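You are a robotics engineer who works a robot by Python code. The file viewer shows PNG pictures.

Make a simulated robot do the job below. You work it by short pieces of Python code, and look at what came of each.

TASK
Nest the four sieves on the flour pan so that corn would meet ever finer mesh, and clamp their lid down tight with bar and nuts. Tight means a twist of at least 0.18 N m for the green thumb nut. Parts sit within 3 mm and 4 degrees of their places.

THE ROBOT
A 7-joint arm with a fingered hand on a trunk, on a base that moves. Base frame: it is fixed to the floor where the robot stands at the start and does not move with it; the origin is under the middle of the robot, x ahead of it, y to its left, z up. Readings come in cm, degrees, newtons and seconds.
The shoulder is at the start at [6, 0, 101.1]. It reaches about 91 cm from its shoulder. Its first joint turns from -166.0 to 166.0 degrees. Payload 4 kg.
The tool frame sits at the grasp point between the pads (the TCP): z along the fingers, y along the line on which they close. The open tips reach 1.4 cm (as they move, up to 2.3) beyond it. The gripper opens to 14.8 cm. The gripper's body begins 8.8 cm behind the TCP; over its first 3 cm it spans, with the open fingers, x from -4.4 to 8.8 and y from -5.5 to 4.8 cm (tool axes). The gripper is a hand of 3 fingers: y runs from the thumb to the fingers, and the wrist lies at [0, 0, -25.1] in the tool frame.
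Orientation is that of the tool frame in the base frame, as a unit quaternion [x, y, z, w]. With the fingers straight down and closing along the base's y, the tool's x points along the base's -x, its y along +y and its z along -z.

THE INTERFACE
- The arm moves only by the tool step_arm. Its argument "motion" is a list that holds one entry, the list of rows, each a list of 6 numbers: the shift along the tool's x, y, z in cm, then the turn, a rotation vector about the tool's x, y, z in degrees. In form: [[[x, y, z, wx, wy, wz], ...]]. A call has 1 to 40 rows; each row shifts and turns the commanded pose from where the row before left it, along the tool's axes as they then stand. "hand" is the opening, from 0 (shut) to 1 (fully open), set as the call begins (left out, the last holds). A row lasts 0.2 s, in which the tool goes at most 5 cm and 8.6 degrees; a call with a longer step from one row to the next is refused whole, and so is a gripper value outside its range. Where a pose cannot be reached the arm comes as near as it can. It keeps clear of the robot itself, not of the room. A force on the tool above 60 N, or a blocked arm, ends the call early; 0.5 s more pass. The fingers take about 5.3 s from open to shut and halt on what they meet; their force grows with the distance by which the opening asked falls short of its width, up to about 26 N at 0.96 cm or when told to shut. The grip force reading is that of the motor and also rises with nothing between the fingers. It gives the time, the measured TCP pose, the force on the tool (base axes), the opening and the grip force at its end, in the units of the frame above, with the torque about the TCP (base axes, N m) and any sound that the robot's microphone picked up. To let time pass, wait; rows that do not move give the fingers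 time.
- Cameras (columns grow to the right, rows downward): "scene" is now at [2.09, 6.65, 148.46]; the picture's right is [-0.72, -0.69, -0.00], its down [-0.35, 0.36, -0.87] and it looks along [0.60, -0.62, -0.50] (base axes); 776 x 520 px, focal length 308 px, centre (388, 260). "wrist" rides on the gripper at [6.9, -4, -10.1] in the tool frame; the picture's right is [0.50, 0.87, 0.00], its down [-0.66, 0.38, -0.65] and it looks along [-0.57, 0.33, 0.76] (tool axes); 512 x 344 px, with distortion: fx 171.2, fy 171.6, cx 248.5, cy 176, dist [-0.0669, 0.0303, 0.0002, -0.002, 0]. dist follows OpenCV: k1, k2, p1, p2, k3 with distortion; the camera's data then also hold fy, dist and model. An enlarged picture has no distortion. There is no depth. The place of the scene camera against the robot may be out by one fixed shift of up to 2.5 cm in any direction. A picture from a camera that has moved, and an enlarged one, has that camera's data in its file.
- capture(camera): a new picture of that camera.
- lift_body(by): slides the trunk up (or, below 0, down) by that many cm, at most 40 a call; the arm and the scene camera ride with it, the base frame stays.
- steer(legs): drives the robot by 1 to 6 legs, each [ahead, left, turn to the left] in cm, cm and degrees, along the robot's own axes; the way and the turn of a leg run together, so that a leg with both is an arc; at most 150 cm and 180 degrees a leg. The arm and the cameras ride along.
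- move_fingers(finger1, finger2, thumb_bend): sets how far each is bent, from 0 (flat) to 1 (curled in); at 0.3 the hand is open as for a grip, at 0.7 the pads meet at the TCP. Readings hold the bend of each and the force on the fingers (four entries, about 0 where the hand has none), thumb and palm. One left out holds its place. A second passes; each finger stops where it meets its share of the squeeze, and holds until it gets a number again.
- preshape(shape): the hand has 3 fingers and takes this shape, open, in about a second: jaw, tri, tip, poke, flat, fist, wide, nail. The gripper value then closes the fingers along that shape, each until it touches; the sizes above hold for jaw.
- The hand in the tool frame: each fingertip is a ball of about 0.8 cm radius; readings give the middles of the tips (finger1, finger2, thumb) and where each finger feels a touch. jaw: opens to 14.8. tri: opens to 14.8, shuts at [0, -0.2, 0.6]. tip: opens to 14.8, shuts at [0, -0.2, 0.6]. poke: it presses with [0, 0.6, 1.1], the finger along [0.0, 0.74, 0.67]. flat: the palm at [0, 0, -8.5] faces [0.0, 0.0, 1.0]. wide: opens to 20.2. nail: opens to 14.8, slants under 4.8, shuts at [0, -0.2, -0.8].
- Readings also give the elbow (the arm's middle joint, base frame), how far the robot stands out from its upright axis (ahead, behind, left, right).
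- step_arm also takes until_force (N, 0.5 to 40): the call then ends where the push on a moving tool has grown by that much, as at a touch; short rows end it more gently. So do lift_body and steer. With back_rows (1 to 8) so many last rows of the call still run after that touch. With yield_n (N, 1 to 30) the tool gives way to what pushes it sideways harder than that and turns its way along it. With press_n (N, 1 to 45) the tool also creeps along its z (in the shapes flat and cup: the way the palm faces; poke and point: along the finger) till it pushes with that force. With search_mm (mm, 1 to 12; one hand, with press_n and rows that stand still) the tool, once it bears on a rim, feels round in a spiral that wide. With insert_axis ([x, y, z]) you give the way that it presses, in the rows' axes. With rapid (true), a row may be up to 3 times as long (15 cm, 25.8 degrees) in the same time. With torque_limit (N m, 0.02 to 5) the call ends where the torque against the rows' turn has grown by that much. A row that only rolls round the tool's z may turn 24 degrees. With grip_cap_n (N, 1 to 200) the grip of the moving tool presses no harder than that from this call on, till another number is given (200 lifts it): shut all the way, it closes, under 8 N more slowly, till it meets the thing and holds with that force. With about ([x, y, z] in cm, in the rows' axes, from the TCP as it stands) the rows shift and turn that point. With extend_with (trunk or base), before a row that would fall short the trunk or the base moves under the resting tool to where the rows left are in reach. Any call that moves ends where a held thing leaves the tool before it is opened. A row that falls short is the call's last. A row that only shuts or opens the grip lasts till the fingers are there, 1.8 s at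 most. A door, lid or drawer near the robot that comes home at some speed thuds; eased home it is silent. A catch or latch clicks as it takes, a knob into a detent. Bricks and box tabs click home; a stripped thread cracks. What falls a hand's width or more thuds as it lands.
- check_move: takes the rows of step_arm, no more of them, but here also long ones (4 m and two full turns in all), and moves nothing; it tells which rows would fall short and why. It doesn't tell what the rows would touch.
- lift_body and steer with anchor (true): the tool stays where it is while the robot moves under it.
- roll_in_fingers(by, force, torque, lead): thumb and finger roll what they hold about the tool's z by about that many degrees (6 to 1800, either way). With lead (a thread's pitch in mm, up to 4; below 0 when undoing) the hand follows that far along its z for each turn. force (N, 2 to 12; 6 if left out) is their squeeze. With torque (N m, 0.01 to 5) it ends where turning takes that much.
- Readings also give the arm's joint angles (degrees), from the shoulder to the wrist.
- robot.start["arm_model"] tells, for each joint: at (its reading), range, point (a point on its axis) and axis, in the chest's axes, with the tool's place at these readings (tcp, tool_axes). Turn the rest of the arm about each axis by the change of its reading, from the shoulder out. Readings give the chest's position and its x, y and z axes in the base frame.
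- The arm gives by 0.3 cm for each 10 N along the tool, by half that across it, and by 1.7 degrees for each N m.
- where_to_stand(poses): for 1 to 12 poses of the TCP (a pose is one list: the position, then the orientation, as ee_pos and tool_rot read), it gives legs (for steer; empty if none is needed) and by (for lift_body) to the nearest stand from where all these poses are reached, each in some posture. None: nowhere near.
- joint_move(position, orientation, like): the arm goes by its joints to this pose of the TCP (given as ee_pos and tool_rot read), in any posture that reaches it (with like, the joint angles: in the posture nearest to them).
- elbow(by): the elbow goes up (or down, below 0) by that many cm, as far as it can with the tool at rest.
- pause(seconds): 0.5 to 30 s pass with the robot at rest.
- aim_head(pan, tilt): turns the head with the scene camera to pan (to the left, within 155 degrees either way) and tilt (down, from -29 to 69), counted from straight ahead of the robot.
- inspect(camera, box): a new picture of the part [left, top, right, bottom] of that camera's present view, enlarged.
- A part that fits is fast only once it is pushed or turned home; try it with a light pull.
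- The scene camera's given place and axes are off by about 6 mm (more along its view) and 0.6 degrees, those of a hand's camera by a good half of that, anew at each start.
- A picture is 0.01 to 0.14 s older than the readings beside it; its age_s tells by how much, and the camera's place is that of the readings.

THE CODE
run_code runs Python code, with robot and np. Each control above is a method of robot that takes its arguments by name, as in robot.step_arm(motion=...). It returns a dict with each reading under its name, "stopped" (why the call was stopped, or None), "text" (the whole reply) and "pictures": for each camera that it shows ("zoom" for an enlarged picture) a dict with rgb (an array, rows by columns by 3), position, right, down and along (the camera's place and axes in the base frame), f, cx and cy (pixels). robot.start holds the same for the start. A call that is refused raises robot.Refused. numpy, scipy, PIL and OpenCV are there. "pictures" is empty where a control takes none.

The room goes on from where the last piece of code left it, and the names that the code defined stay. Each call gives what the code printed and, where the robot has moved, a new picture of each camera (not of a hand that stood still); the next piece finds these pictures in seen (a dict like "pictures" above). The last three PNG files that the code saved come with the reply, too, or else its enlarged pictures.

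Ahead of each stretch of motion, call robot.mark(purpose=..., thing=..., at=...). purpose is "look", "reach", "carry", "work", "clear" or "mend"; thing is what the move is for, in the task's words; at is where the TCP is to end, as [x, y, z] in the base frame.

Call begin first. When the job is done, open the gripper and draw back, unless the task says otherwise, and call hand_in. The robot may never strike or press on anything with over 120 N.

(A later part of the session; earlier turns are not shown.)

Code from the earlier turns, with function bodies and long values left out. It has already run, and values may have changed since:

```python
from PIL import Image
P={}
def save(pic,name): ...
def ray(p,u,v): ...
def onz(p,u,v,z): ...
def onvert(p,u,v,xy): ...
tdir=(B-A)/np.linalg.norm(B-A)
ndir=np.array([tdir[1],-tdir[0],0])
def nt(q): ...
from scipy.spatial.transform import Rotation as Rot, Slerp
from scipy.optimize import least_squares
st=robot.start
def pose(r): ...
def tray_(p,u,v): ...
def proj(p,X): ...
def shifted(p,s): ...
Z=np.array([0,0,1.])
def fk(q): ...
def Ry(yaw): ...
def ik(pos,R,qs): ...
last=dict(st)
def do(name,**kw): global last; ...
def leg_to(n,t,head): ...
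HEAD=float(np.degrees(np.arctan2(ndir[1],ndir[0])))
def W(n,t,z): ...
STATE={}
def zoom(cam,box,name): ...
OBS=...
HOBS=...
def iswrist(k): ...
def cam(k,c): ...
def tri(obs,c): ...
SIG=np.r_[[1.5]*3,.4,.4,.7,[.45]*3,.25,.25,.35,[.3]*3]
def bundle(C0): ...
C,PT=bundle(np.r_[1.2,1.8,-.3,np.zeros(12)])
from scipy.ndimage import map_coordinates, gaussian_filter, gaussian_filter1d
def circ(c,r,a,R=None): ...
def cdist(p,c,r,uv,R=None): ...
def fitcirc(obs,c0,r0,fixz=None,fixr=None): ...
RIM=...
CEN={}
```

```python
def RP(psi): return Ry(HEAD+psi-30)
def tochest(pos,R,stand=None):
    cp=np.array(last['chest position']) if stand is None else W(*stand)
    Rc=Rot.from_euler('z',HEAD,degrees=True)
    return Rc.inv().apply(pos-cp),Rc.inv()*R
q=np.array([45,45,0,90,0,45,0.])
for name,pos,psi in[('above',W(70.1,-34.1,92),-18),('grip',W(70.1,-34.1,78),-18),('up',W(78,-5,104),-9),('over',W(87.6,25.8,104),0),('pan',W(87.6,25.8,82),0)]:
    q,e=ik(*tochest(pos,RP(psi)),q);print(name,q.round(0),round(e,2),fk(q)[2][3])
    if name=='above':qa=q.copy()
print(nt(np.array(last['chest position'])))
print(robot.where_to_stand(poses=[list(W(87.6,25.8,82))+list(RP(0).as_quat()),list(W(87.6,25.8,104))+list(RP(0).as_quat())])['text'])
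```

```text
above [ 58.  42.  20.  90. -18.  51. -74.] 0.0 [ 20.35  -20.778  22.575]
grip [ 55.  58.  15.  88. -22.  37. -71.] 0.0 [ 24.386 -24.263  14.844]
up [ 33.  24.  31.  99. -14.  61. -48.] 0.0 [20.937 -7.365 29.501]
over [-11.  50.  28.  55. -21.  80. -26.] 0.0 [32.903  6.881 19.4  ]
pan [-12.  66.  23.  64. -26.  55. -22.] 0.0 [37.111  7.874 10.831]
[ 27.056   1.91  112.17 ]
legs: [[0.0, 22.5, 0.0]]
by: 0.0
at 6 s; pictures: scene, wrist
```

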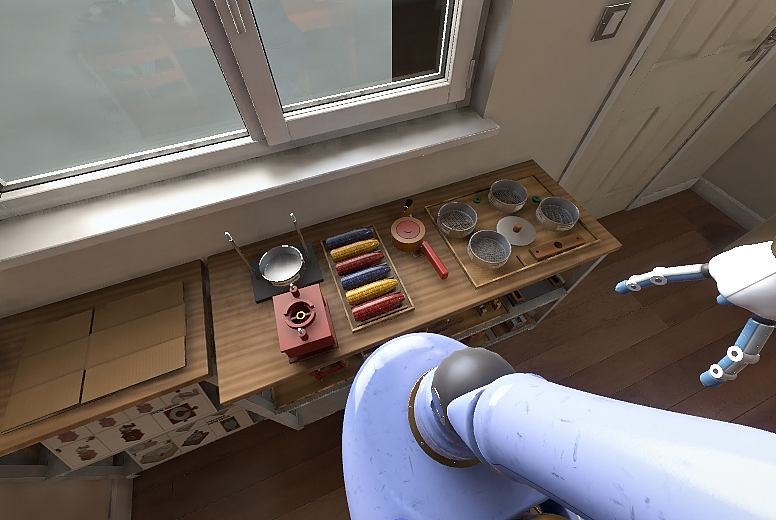

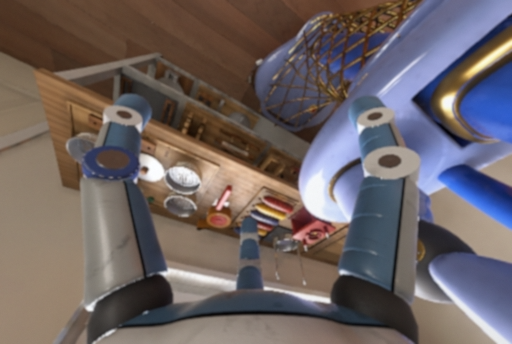

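```python
def brief(r=None):
    r=r or last
    p,R=pose(r);e=(R*RP(0).inv());rv=np.degrees(e.as_rotvec());zt=R.apply([0,0,1.])
    f2=R.apply([-.866,.5,0]);psi=np.degrees(np.arctan2(f2@tdir,f2@ndir))
    x,y,h=r['robot x, y, heading']
    print('t',r['time'],'stop',r['stopped'],'\n ntz',nt(p).round(2),'psi %.1f'%psi,'lean n,t',np.degrees(nt(zt)[:2]).round(2),'F',nt(np.array(r['ft_force'])).round(1),'T',nt(np.array(r['torque'])).round(2),
      '\n gap',r['finger_gap'],'grip',r['grasp_force'],'ff',r['finger forces'],'tips',r['fingertips'],'\n q',r['joint angles'],'base',nt(np.array([x,y,0]))[:2].round(2),h,'chest z',r['chest position'][2])
    known={'stopped','time','ee_pos','tool_rot','ft_force','torque','finger_gap','grasp_force','shape','bend','finger forces','fingertips','joint angles','elbow','trunk travel left (down, up)','robot x, y, heading','stands out','chest position','chest axes','head pan, tilt','text','pictures','arm_model'}
    ex={k:v for k,v in r.items() if k not in known}
    if ex: print(' ',ex)
robot.mark(purpose='reach',thing='fine meal sieve (0.5 mm)',at=W(70.1,-34.1,78.2).tolist())
r=do('joint_move',position=W(70.1,-34.1,90).tolist(),orientation=RP(-18).as_quat().tolist(),like=[45,42,0,90,0,48,-80])
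brief();print(r['text'])
```

```text
t 8.7 stop None 
 ntz [ 70.1  -34.01  90.11] psi -18.3 lean n,t [ 0.11 -0.03] F [-0.4  0.5 -0.5] T [-0.   -0.02  0.02] 
 gap 14.78 grip 0.1 ff [0.1, 0.0, 0.1, 0.0, 0.0, 0.0] tips [[7.08, 4.11, 0.52], [-7.14, 4.06, 0.55], [-0.04, -8.19, 0.55]] 
 q [46.1, 42.5, 2.7, 90.5, -2.4, 47.0, -84.2] base [27.22  1.94] -21.0 chest z 111.97
time: 8.7
ee_pos: [53.37, -56.76, 90.11]
tool_rot: [0.568, 0.823, 0.0, 0.001]
ft_force: [-0.2, 0.6, -0.5]
torque: [-0.01, -0.02, 0.02]
finger_gap: 14.78
grasp_force: 0.1
shape: jaw
bend: [0.3, 0.3, 0.3]
finger forces: [0.1, 0.0, 0.1, 0.0, 0.0, 0.0]
fingertips: [[7.08, 4.11, 0.52], [-7.14, 4.06, 0.55], [-0.04, -8.19, 0.55]]
joint angles: [46.1, 42.5, 2.7, 90.5, -2.4, 47.0, -84.2]
elbow: [41.71, -33.41, 134.19]
trunk travel left (down, up): [-55.6, 3.4]
robot x, y, heading: [26.12, -7.89, -21.0]
stands out: [51.9, 32.3, 31.4, 42.6]
chest position: [26.01, -7.92, 111.97]
chest axes: [[0.9342, -0.3568, 0.0], [0.3568, 0.9342, -0.0001], [0.0, 0.0001, 1.0]]
head pan, tilt: [-22.0, 56.0]
at 9 s; pictures: scene, wrist
```

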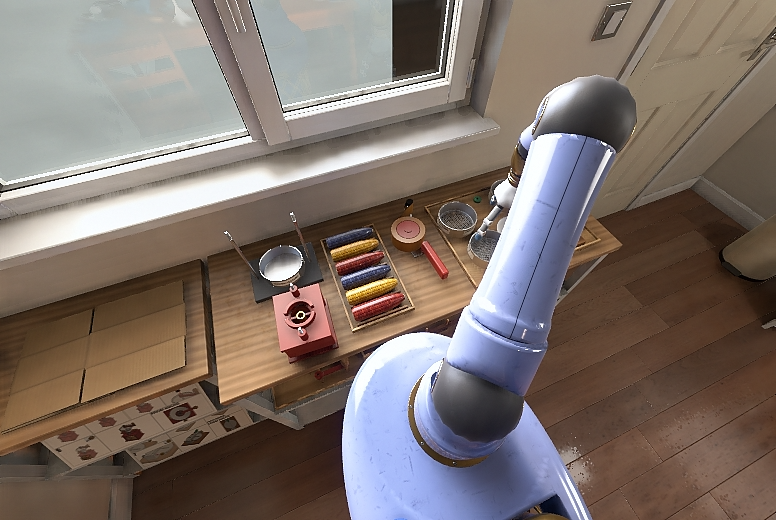

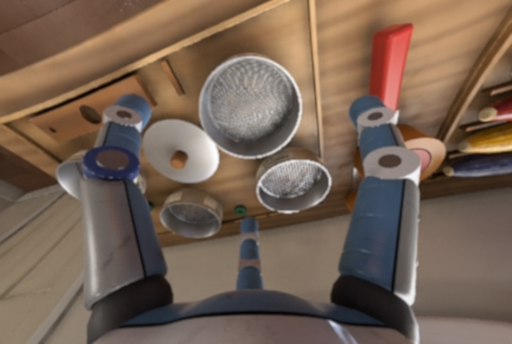

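```python
from PIL import ImageDraw
def overlay(k,circles=(),points=(),name=None):
    p=cam(k,C);im=Image.fromarray(P[k]['rgb']);S=2 if im.width<700 else 1
    im=im.resize((im.width*S,im.height*S),Image.LANCZOS);d=ImageDraw.Draw(im)
    for cc in circles:
        for u,v in proj(p,circ(cc[0],cc[1],np.linspace(0,2*np.pi,48,endpoint=False),cc[2] if len(cc)>2 else None)):
            u,v=(u+.5)*S-.5,(v+.5)*S-.5
            if abs(u)<5000 and abs(v)<5000:d.ellipse([u-1,v-1,u+1,v+1],fill=(255,0,255))
    for X in points:
        u,v=proj(p,X)[0];u,v=(u+.5)*S-.5,(v+.5)*S-.5
        if abs(u)<5000 and abs(v)<5000:d.line([u-4,v,u+4,v],fill=(0,255,255));d.line([u,v-4,u,v+4],fill=(0,255,255))
    im.save((name or k)+'.png')
zoom('wrist',[130,35,350,245],'c_w');zoom('wrist',[20,50,200,190],'c_w2');zoom('scene',[460,170,560,260],'c_s')
for k in('c_w','c_w2'):overlay(k,[(CEN[n],6.28) for n in CEN],PT.values());print(P[k]['rgb'].shape,P[k]['f'])
pp,RR=pose(last);overlay('c_s',[],pp+RR.apply(last['fingertips']))
```

```text
(346, 512, 3) 272.0
(346, 512, 3) 410.0
at 9 s; pictures: c_w.png, c_w2.png, c_s.png
```

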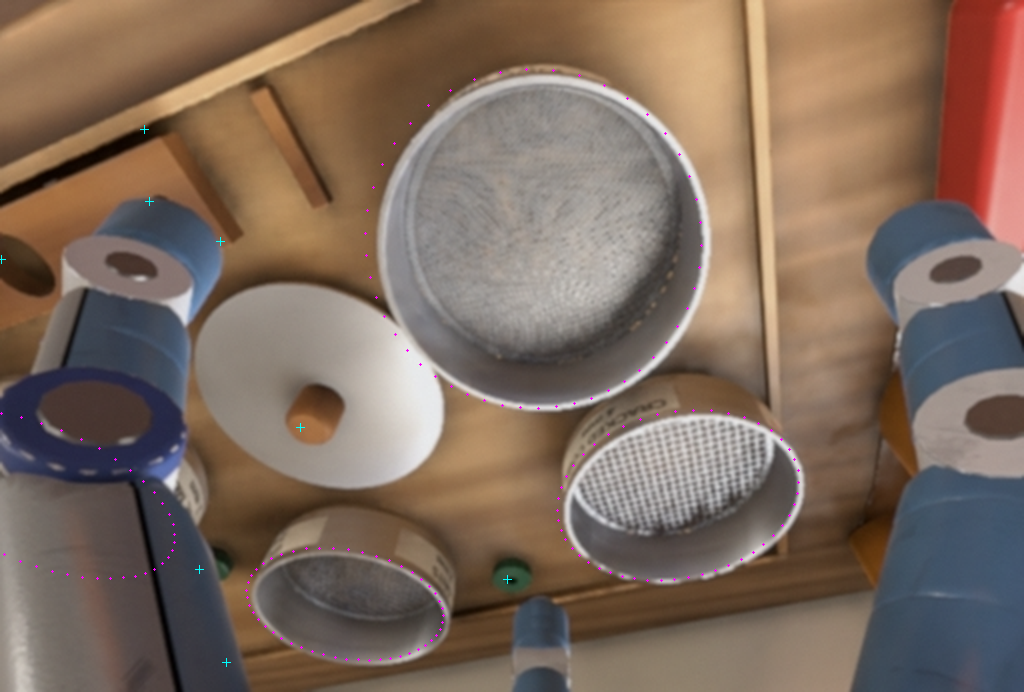

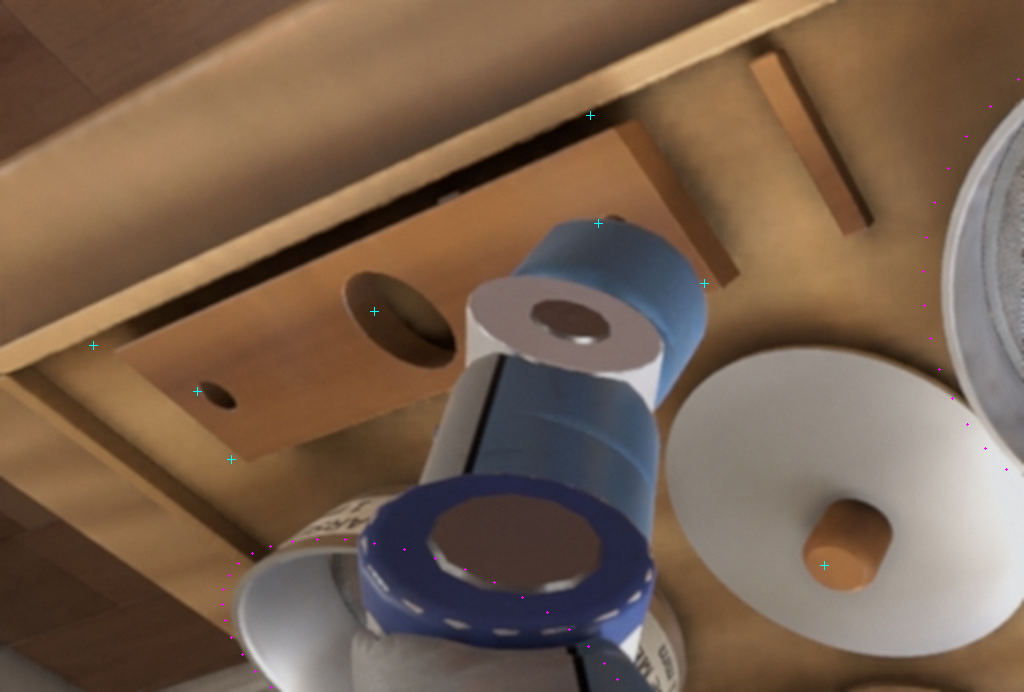

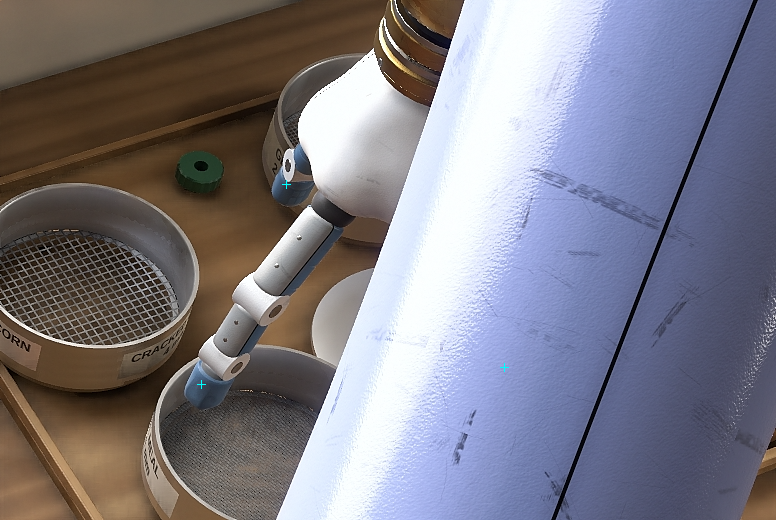

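```python
def h(k,u,v): return (k,(u+.5)/2-.5,(v+.5)/2-.5)
OBS['nut1']+=[h('c_w',513,579),('c_s',201,165)];OBS['knob']+=[h('c_w2',837,566)]
for n,u,v in[('barR',217,395),('barC',400,319),('bar_fr',117,350),('bar_br',249,461),('bar_fl',616,126),('bar_bl',724,287)]:OBS[n].append(h('c_w2',u,v))
HOBS+=[('c_s',30,-1,'pip',275,311),('c_s',30,-1,'dip',239,367),('c_s',150,-1,'dip',289,165),('c_s',30,0,'tip',205,388),('c_s',150,0,'tip',290,188),
 ('c_w',30,-1,'dip',*h('',955,269)[1:]),('c_w',270,1,'dip',*h('',131,266)[1:]),('c_w',270,1,'pip',*h('',95,412)[1:]),('c_w',150,0,'tip',*h('',541,623)[1:])]
C,PT=bundle(C)
def ridge(k,c,r,w=7,sig=1.3,n=120,R=None,arc=None,mode='ridge'):
    p=cam(k,C);g=gaussian_filter(P[k]['rgb'].astype(float).mean(2),.7)
    a=np.linspace(0,2*np.pi,n,endpoint=False) if arc is None else np.radians(np.linspace(*arc,n)+HEAD)
    q=proj(p,circ(c,r,a,R));t=proj(p,circ(c,r,a+1e-3,R))-q;t/=np.linalg.norm(t,axis=1)[:,None];nn=np.stack([t[:,1],-t[:,0]],1)
    nn*=np.sign(((proj(p,circ(c,r+.01,a,R))-q)*nn).sum(1))[:,None]
    s=np.arange(-w-4,w+4.01,.25);out=[]
    for qi,ni,ti in zip(q,nn,t):
        if not(w<qi[0]<g.shape[1]-w and w<qi[1]<g.shape[0]-w):continue
        v=np.mean([map_coordinates(g,[qi[1]+s*ni[1]+j*ti[1],qi[0]+s*ni[0]+j*ti[0]],order=1,mode='nearest') for j in(-2,-1,0,1,2)],0)
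        d=-gaussian_filter1d(v,sig*4,order=2)*16*sig**2 if mode=='ridge' else gaussian_filter1d(v,sig*4,order=1)*4*sig
        if mode=='fall':d=-d
        if mode=='edge':d=abs(d)
        d[abs(s)>w]=-1;i=np.argmax(d)
        if d[i]>3 and abs(s[i])<w:out.append(qi+s[i]*ni)
    return np.array(out)
for n in CEN:
    c,r,e=fitcirc(RIM[n],CEN[n],6.2);CEN[n]=c;print(n,nt(c),r,e)
RID={}
for n in CEN:
    ks=list(RIM[n])+(['c_w'] if n in('fine','cracked','grits') else [])
    c,r=CEN[n],6.15
    for w in(6,3):
        ob={k:ridge(k,c,r,w,1.2 if iswrist(k) else 1.6) for k in ks};c,r,e=fitcirc(ob,c,r)
    ob={k:v[abs(cdist(cam(k,C),c,r,v))<1.8] for k,v in ob.items()};c,r,e=fitcirc(ob,c,r)
    RID[n]=ob;CEN[n]=c;print(n,nt(c),r,e,[len(v) for v in ob.values()])
overlay('c_w',[(CEN[n],6.15) for n in CEN],PT.values())
```

```text
C [ 0.627  0.728 -0.085 -0.353  0.658 -0.153  0.244 -0.63   0.199 -0.091  0.157  0.111 -0.022  0.045 -0.03 ] 
sd [0.305 0.447 0.485 0.475 0.375 0.341 0.099 0.118 0.119 0.071 0.102 0.122 0.214 0.18  0.136] 
hand [ 6.663 -4.727  0.877  7.823 -1.607  0.855] rms 0.5083960130805206 2.610376604498356
nut1 [ 91.46 -42.94  76.52] [0.15 0.22 0.24]
knob [ 74.17 -47.02  79.07] [0.12 0.2  0.23]
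trayBR [ 95.8  -70.24  75.69] [0.21 0.39 0.31]
nut2 [ 83.61 -62.07  76.85] [0.15 0.29 0.25]
barL [ 63.92 -47.34  77.5 ] [0.1  0.2  0.22]
barR [ 63.99 -63.42  76.33] [0.1  0.15 0.17]
barC [ 63.95 -55.4   76.9 ] [0.09 0.13 0.16]
bar_bl [ 66.01 -45.82  77.41] [0.08 0.12 0.17]
bar_fl [ 62.05 -45.78  77.39] [0.07 0.1  0.15]
bar_fr [ 62.06 -65.11  76.1 ] [0.1  0.15 0.17]
bar_br [ 65.99 -65.13  76.13] [0.1  0.18 0.18]
trayFR [ 60.97 -70.33  75.76] [0.12 0.25 0.23]
tabFR [ 57.25 -76.68  74.31] [0.13 0.39 0.34]
postL [87.93 34.23 97.38] [0.39 0.11 0.36]
postR [87.99 18.25 97.44] [0.33 0.13 0.31]
footL [87.81 34.27 76.07] [0.38 0.11 0.42]
footR [87.88 18.32 76.15] [0.35 0.14 0.4 ]
standBR [95.55 16.3  75.65] [0.41 0.16 0.44]
stud [72.94 23.64 89.68] [0.24 0.1  0.3 ]
millBR [74.1  17.6  84.31] [0.24 0.11 0.31]
millBL [74.69 29.51 84.45] [0.27 0.1  0.33]
tabBL [103.7   48.47  74.39] [0.58 0.12 0.53]
cornBL [95.12 13.38 75.92] [0.37 0.16 0.41]
fine [ 70.303 -33.842  79.61 ] 6.311051069793626 1.2919035870015412
cracked [ 84.614 -30.653  79.753] 6.283662247162353 1.2147674565147208
grits [ 88.175 -52.817  79.113] 6.38037161790899 1.2505338437140645
coarse [ 74.304 -62.719  79.386] 6.402009058659598 2.1429456333193087
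pan [87.683 26.188 80.163] 6.309151893448405 1.06901210768404
fine [ 70.329 -33.868  79.607] 6.1044745884156075 0.8381091890473262 [114, 103, 119]
cracked [ 84.78  -30.747  79.603] 6.10252142461716 0.8639027679057463 [120, 120, 120]
grits [ 87.696 -52.396  79.68 ] 6.076550890645545 0.8533560804855786 [110, 116, 120]
coarse [ 74.107 -62.54   79.816] 6.067866596888125 0.9098385621903969 [109, 99]
pan [87.653 26.207 80.315] 6.105844921470857 0.49383329601967796 [114, 118]
at 9 s; pictures: c_w.png
```

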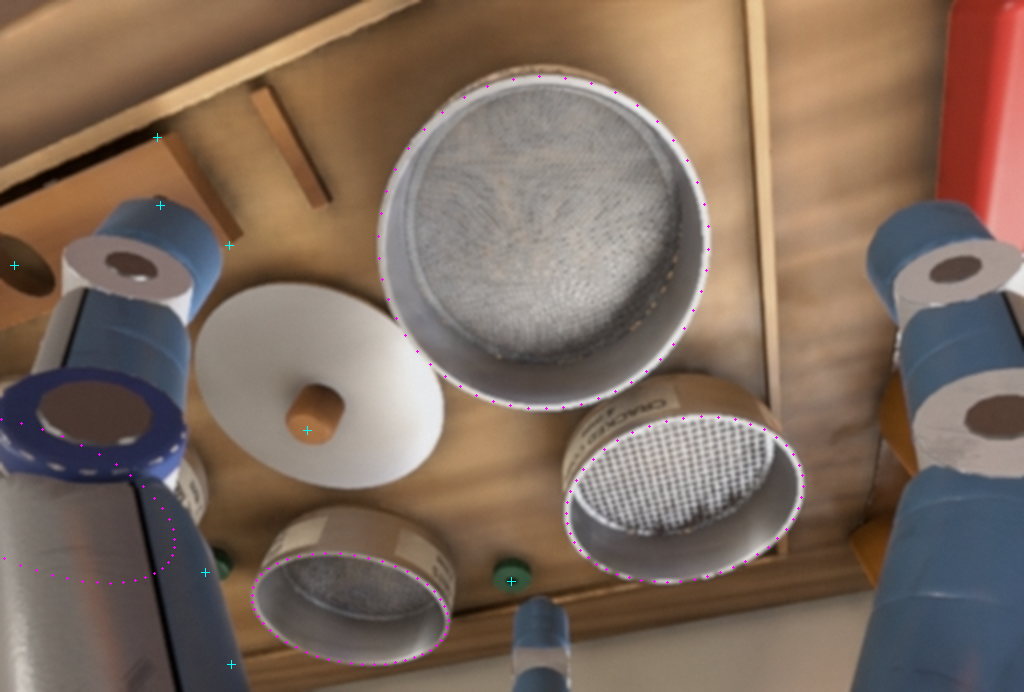

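```python
def mkrows(pts,R1=None,v=3.5,w=7.0,start=None,blend=8,rot=(0,1),ease=True):
    p,R=start or pose(last);R1=R if R1 is None else R1
    pts=[p]+[np.array(x,float) for x in pts];dense=[pts[0]]
    for i in range(1,len(pts)-1):
        a,b,c=pts[i-1:i+2];la,lc=np.linalg.norm(a-b),np.linalg.norm(c-b)
        s=b+(a-b)/la*min(blend,la*.5);e=b+(c-b)/lc*min(blend,lc*.5)
        dense+=[(1-u)**2*s+2*u*(1-u)*b+u*u*e for u in np.linspace(0,1,20)]
    dense=np.array(dense+[pts[-1]]);L=np.r_[0,np.cumsum(np.linalg.norm(np.diff(dense,axis=0),axis=1)+1e-9)]
    dR=(R.inv()*R1).as_rotvec();ang=np.degrees(np.linalg.norm(dR))/(rot[1]-rot[0])
    for n in range(1,41):
        i=np.arange(n);wt=np.minimum(1,np.minimum(i+1,n-i)/3.) if ease else np.ones(n);wt=wt/wt.sum()
        if wt.max()*L[-1]<=v+1e-6 and wt.max()*ang<=w:break
    rows=[];pc,Rc=p,R
    for s in np.cumsum(wt):
        pn=np.array([np.interp(s*L[-1],L,dense[:,j]) for j in range(3)]);Rn=R*Rot.from_rotvec(dR*np.clip((s-rot[0])/(rot[1]-rot[0]),0,1))
        rows.append(np.r_[Rc.inv().apply(pn-pc),np.degrees((Rc.inv()*Rn).as_rotvec())].round(4).tolist());pc,Rc=pn,Rn
    return rows
def go(pts,R1=None,v=3.5,w=7.0,blend=8,rot=(0,1),ease=True,start=None,tail=0,**kw):
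    r=do('step_arm',motion=[mkrows(pts,R1,v,w,start,blend,rot,ease)+[[0]*6]*tail],**kw);brief(r);return r
def still(n=1,**kw):
    r=do('step_arm',motion=[[[0]*6]*n],**kw);brief(r);return r
do('preshape',shape='tri')
c=CEN['fine']
r=go([[c[0],c[1],84],[c[0],c[1],79.15]],RP(-18),v=2.2,blend=2)
if not r['stopped']:
    r=still(1,hand=0,grip_cap_n=12);print(r['text'])
```

```text
t 11.3 stop None 
 ntz [ 70.49 -33.93  78.92] psi -17.6 lean n,t [-0.08  0.14] F [ 0.1 -0.3  0.2] T [-0.01 -0.    0.  ] 
 gap 14.78 grip 0.0 ff [0.0, 0.0, 0.0, 0.1, 0.1, 0.1] tips [[7.08, 4.11, 0.52], [-7.14, 4.06, 0.55], [-0.04, -8.19, 0.55]] 
 q [45.7, 55.5, 2.5, 88.6, -3.4, 36.1, -83.9] base [27.22  1.94] -21.0 chest z 111.97
  {"joints allow a turn about the tool's z of": [300.0, -120.0]}
t 13.3 stop None 
 ntz [ 70.46 -33.97  79.09] psi -17.6 lean n,t [-0.11  0.03] F [ 1.2 -0.2  0.4] T [-0.02  0.03  0.  ] 
 gap 12.09 grip 12.4 ff [9.8, 9.9, 0.0, 0.0, 9.1, 0.0] tips [[5.78, 3.33, 0.68], [-5.77, 3.28, 0.64], [0.02, -6.84, 0.78]] 
 q [45.6, 55.4, 2.5, 88.6, -3.4, 36.1, -83.8] base [27.22  1.94] -21.0 chest z 111.97
  {'mean force': [0.29, 0.02, -0.02], 'touch': [[5.33, 2.96, 0.67], [-5.43, 3.05, 0.65], [-0.02, -6.37, 0.41]], "joints allow a turn about the tool's z of": [300.0, -120.0]}
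time: 13.3
ee_pos: [53.72, -56.85, 79.09]
tool_rot: [0.563, 0.827, 0.0, -0.001]
ft_force: [1.1, -0.6, 0.4]
mean force: [0.29, 0.02, -0.02]
torque: [-0.01, 0.04, 0.0]
finger_gap: 12.09
grasp_force: 12.4
shape: tri
bend: [0.38, 0.38, 0.37]
finger forces: [9.8, 9.9, 0.0, 0.0, 9.1, 0.0]
fingertips: [[5.78, 3.33, 0.68], [-5.77, 3.28, 0.64], [0.02, -6.84, 0.78]]
touch: [[5.33, 2.96, 0.67], [-5.43, 3.05, 0.65], [-0.02, -6.37, 0.41]]
joint angles: [45.6, 55.4, 2.5, 88.6, -3.4, 36.1, -83.8]
elbow: [43.76, -37.36, 127.91]
joints allow a turn about the tool's z of: [300.0, -120.0]
trunk travel left (down, up): [-55.6, 3.4]
robot x, y, heading: [26.12, -7.89, -21.0]
stands out: [51.4, 32.3, 31.3, 42.1]
chest position: [26.02, -7.94, 111.97]
chest axes: [[0.9342, -0.3567, -0.0001], [0.3567, 0.9342, 0.0], [0.0001, 0.0, 1.0]]
head pan, tilt: [-22.0, 56.0]
at 13 s; pictures: scene, wrist
```

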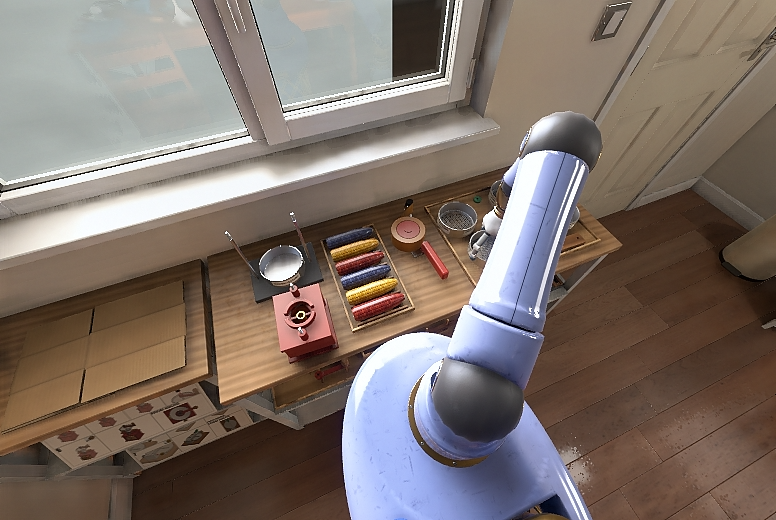

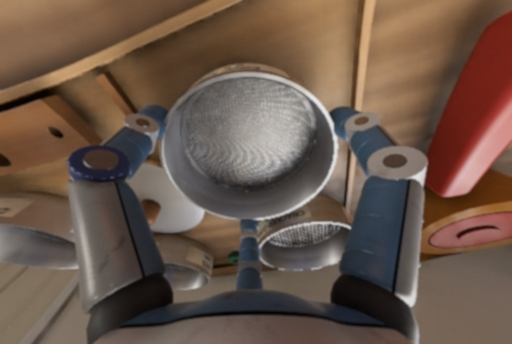

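```python
zoom('wrist',[130,50,370,240],'d_w');zoom('wrist',[0,40,512,300],'d_all')
def fit1(k,c,r=6.1,tilt=False,R=None,ws=(12,5,3),sig=1.6,arc=None,freer=False):
    R=R or Rot.identity();c=np.array(c,float)
    for w in ws:
        uv=ridge(k,c,r,w,sig,R=R,arc=arc);p=cam(k,C)
        f=lambda x:np.r_[cdist(p,x[:3],r,uv,Rot.from_rotvec(np.radians([x[3],x[4],0]))*R),x[3:]*(1e-3 if tilt else 1e3)]
        s=least_squares(f,np.r_[c,0,0],loss='cauchy',f_scale=.8);c=s.x[:3];R=Rot.from_rotvec(np.radians([s.x[3],s.x[4],0]))*R
    return c,R,np.median(abs(s.fun)),uv[abs(s.fun[:-2])<1.5]
c,R_,e,uv=fit1('d_w',CEN['fine'],tilt=True);pp,RR=pose(last)
print(nt(c),nt(c-pp),np.degrees(nt(R_.apply(Z))[:2]),e)
c,R_,e,uv=fit1('d_w',CEN['fine']);print(nt(c),nt(c-pp),e,'tool',RR.inv().apply(c-pp));INH=RR.inv().apply(c-pp)
overlay('d_w',[(c,6.1)]);overlay('d_all',[(CEN[n],6.1) for n in CEN],PT.values())
def longrows(ps):
    pc,Rc=pose(last);rows=[]
    for pn,Rn in ps:
        rows.append(np.r_[Rc.inv().apply(pn-pc),np.degrees((Rc.inv()*Rn).as_rotvec())].tolist());pc,Rc=pn,Rn
    return [rows]
print(robot.check_move(motion=longrows([(W(70.4,-34,92),RP(-18)),(W(82,2,105),RP(-5)),(W(87.7,26.2,104.5),RP(0)),(W(87.7,26.2,82),RP(0))]))['text'])
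```

```text
[ 70.525 -33.96   79.331] [0.069 0.006 0.241] [-1.577  1.136] 0.3312410536518488
[ 70.615 -34.023  79.373] [ 0.159 -0.057  0.283] 0.37727715355520985 tool [-0.149  0.079 -0.283]
every row is in reach
fingertips at the last pose, as now bent (base frame): [[90.2, -0.2, 81.2], [97.5, -9.3, 81.3], [85.9, -11.2, 81.2]]
at 13 s; pictures: scene, wrist, d_w.png, d_all.png
```

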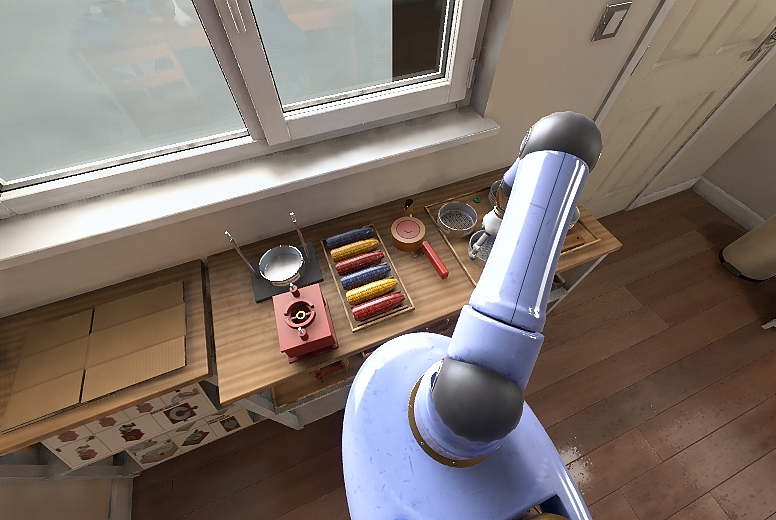

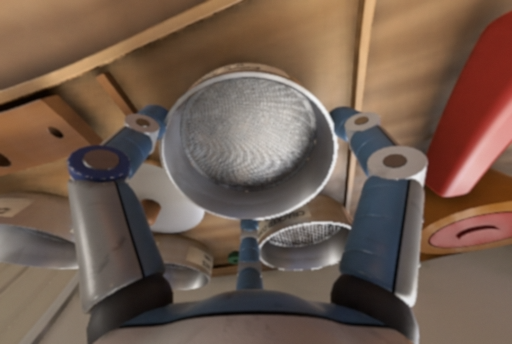

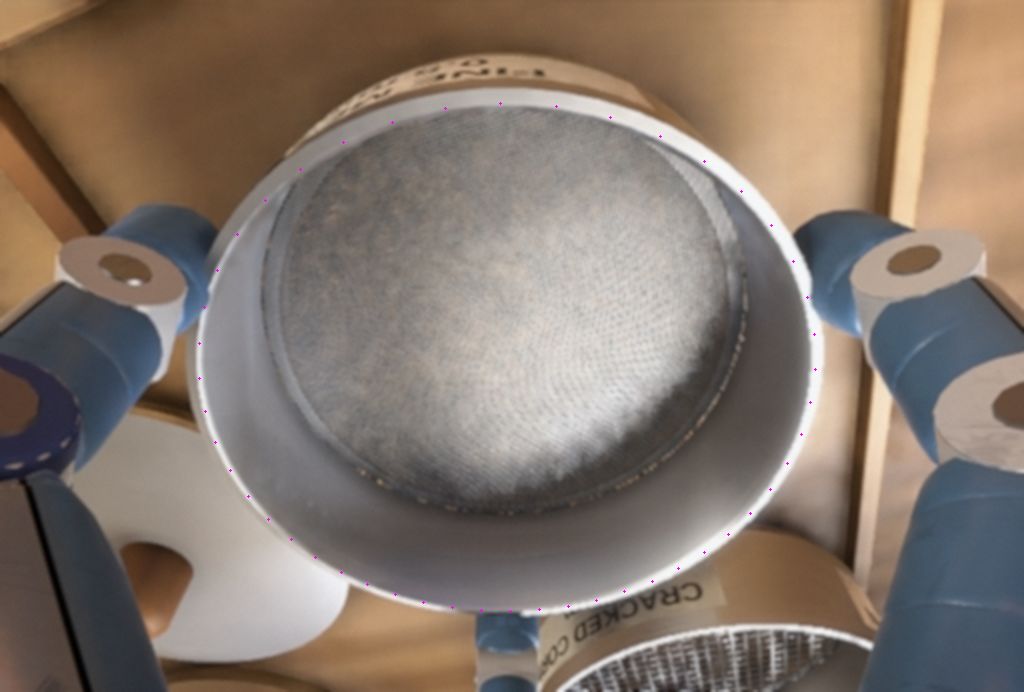

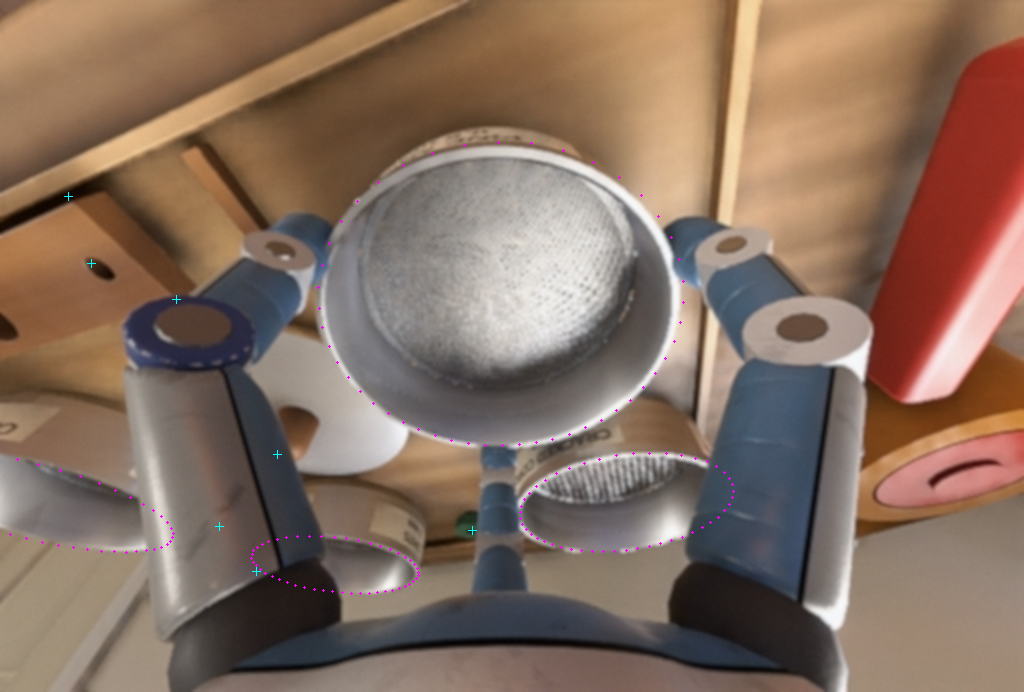

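```python
OBS['barL'].append(h('d_all',100,267));OBS['bar_fl'].append(h('d_all',79,197))
robot.mark(purpose='carry',thing='fine meal sieve (0.5 mm)',at=W(87.7,26.2,83.5).tolist())
r=go([W(70.4,-34,93),W(80,0,105),W(87.7,26.2,104)],RP(0),v=4.5,blend=10,rot=(.12,1))
```

```text
t 15.1 stop stopped in row 7: the held thing left the tool; the commanded pose is now the measured one 
 ntz [ 73.34 -22.15  97.06] psi -13.7 lean n,t [0. 0.] F [-0.2  0.2 -0.1] T [-0.02  0.02  0.  ] 
 gap 7.5 grip 0.0 ff [0.1, 0.0, 0.0, 0.0, 0.0, 0.0] tips [[3.21, 1.92, 0.61], [-3.29, 1.89, 0.66], [0.0, -5.42, 0.53]] 
 q [35.3, 29.1, 5.9, 100.0, -3.7, 51.0, -74.2] base [27.22  1.94] -21.0 chest z 112.01
  {"joints allow a turn about the tool's z of": [300.0, -140.0], 'stopped in row 7': 'the held thing left the tool; the commanded pose is now the measured one'}
at 15 s; pictures: scene, wrist
```

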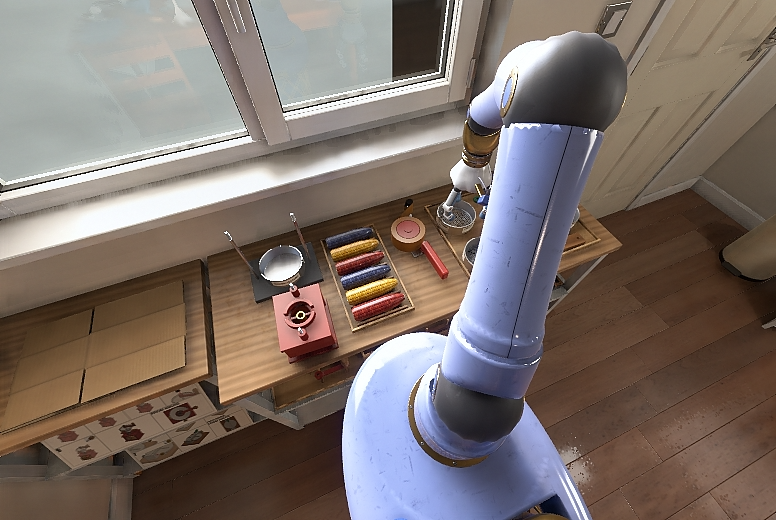

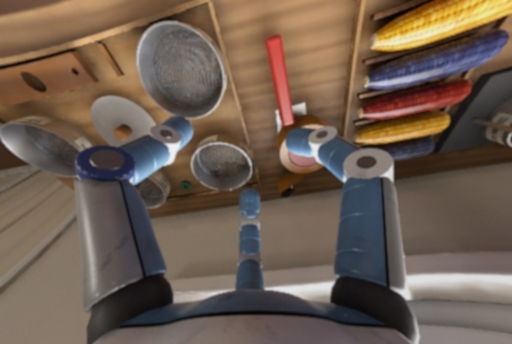

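```python
print(r['text'])
zoom('wrist',[60,0,300,200],'e_w');zoom('scene',[440,200,540,290],'e_s');zoom('wrist',[0,20,200,200],'e_w2')
overlay('e_w',[(CEN[n],6.1) for n in CEN],PT.values());overlay('e_w2',[(CEN[n],6.1) for n in CEN],PT.values())
```

```text
time: 15.1
ee_pos: [60.63, -46.84, 97.06]
tool_rot: [0.534, 0.845, 0.0, 0.0]
ft_force: [-0.1, 0.3, -0.1]
torque: [-0.01, 0.03, 0.0]
finger_gap: 7.5
grasp_force: 0.0
shape: tri
bend: [0.54, 0.54, 0.45]
finger forces: [0.1, 0.0, 0.0, 0.0, 0.0, 0.0]
fingertips: [[3.21, 1.92, 0.61], [-3.29, 1.89, 0.66], [0.0, -5.42, 0.53]]
joint angles: [35.3, 29.1, 5.9, 100.0, -3.7, 51.0, -74.2]
elbow: [42.9, -26.12, 139.55]
joints allow a turn about the tool's z of: [300.0, -140.0]
trunk travel left (down, up): [-55.6, 3.4]
robot x, y, heading: [26.12, -7.89, -21.0]
stands out: [53.7, 32.3, 31.3, 30.6]
chest position: [25.97, -7.85, 112.01]
chest axes: [[0.9342, -0.3568, -0.0002], [0.3568, 0.9342, 0.0003], [0.0001, -0.0004, 1.0]]
head pan, tilt: [-22.0, 56.0]
stopped in row 7: the held thing left the tool; the commanded pose is now the measured one
at 18 s; pictures: e_s.png, e_w.png, e_w2.png
```

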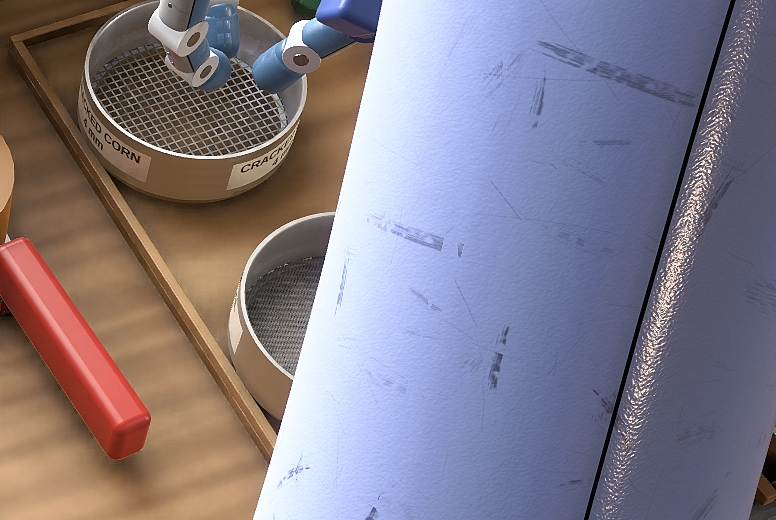

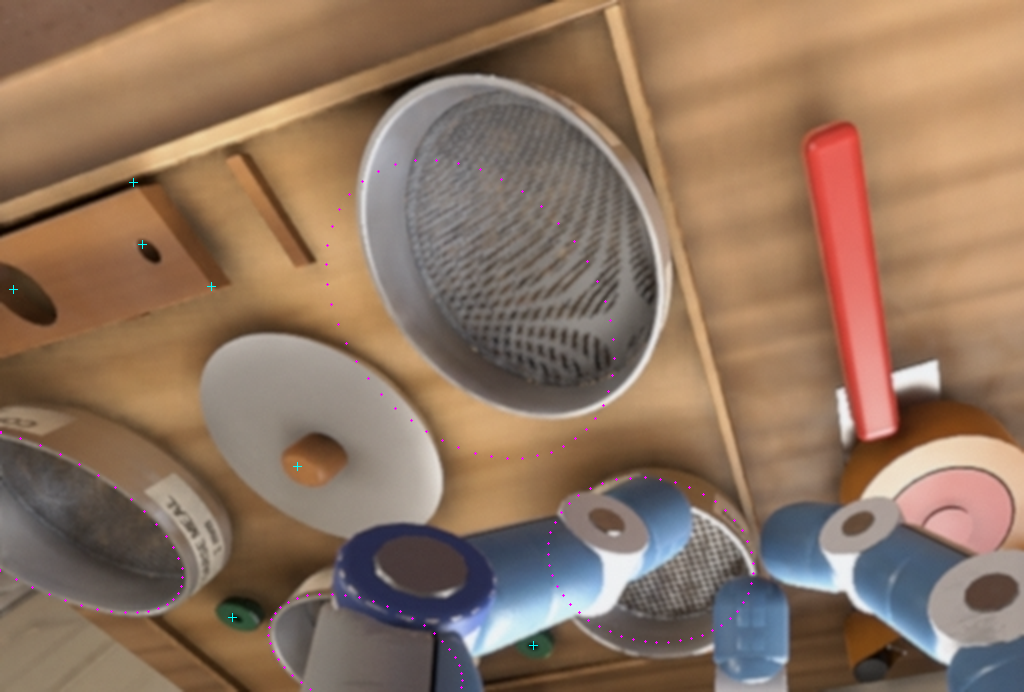

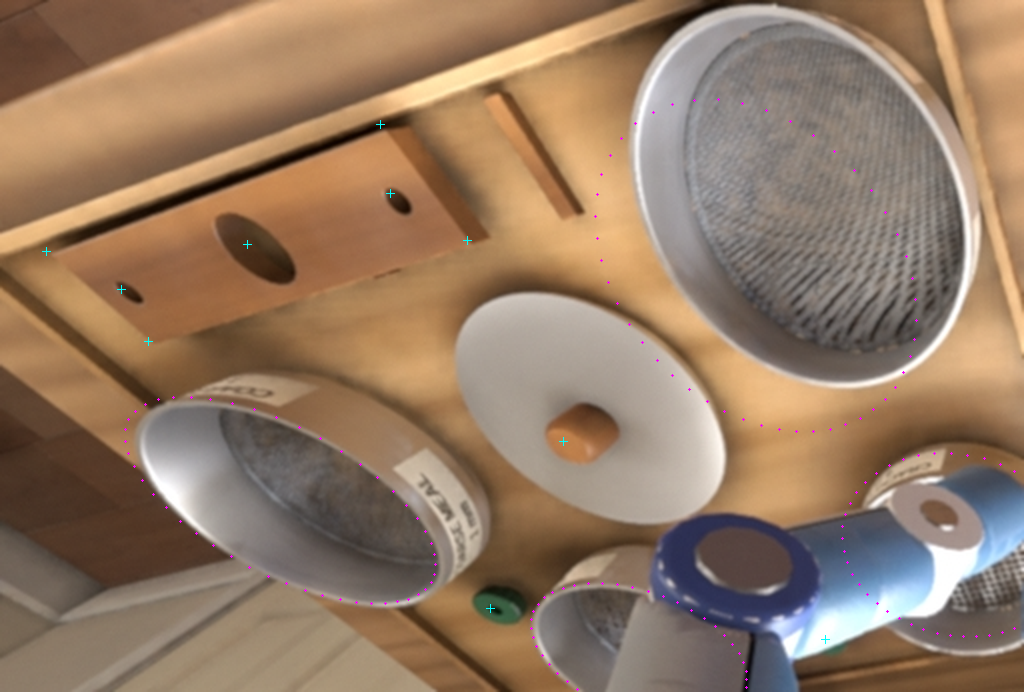

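```python
r=robot.capture(camera='wrist');print(r['text'][:600],list(r))
print(P['e_w']['position']-np.array(last['ee_pos']),seen['wrist']['position']-np.array(last['ee_pos']),r['pictures']['wrist']['position']-np.array(last['ee_pos']))
def joint_rz(k,ang,sg,u,v,off=.87):
    pp,RR=pose(STATE[k]);o,d=ray(cam(k,C),u,v);o,d=RR.inv().apply(o-pp),RR.inv().apply(d)
    e=np.array([np.cos(np.radians(ang)),np.sin(np.radians(ang)),0]);n=np.array([-e[1],e[0],0])*sg
    x=o+d*(off-o@n)/(d@n);return round(x@e,2),round(x[2],2)
for a,sg,u,v in[(270,1,280,250),(270,1,193,325),(30,-1,731,245),(30,-1,801,328)]:print(a,joint_rz('d_all',a,sg,*h('',u,v)[1:]))
zoom('wrist',[60,0,300,200],'f_w');zoom('wrist',[0,20,200,200],'f_w2');zoom('wrist',[330,20,512,200],'f_w3')
uv=[h('',*q)[1:] for q in[(364,200),(400,103),(470,77),(600,145),(667,270),(630,380),(555,415),(410,335)]]
c,r_,e=fitcirc({'f_w':uv},W(68,-32,79.5),6.1,fixz=79.5,fixr=6.1);print(nt(c),e)
c,R_,e,uv=fit1('f_w',c,tilt=True,ws=(5,3),sig=1.3);print(nt(c),np.degrees(nt(R_.apply(Z))[:2]),e)
c,R_,e,uv=fit1('f_w',c,ws=(5,3),sig=1.3);print(nt(c),e)
overlay('f_w',[(c,6.1)],PT.values());overlay('f_w2',[],[]);overlay('f_w3',[],PT.values())
```

```text
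taken ['stopped', 'text', 'taken', 'pictures']
[-6.37  4.38 10.14] [-6.37  4.39 10.17] [-6.37  4.38 10.14]
270 (np.float64(6.81), np.float64(-1.82))
270 (np.float64(6.82), np.float64(-5.04))
30 (np.float64(7.06), np.float64(-1.83))
30 (np.float64(6.69), np.float64(-5.05))
[ 68.665 -30.933  79.5  ] 1.0687579146712303
[ 68.69  -31.085  79.444] [-2.724 -0.212] 0.24577335073832102
[ 68.686 -31.05   79.623] 0.2615179872841399
at 18 s; pictures: f_w.png, f_w2.png, f_w3.png
```

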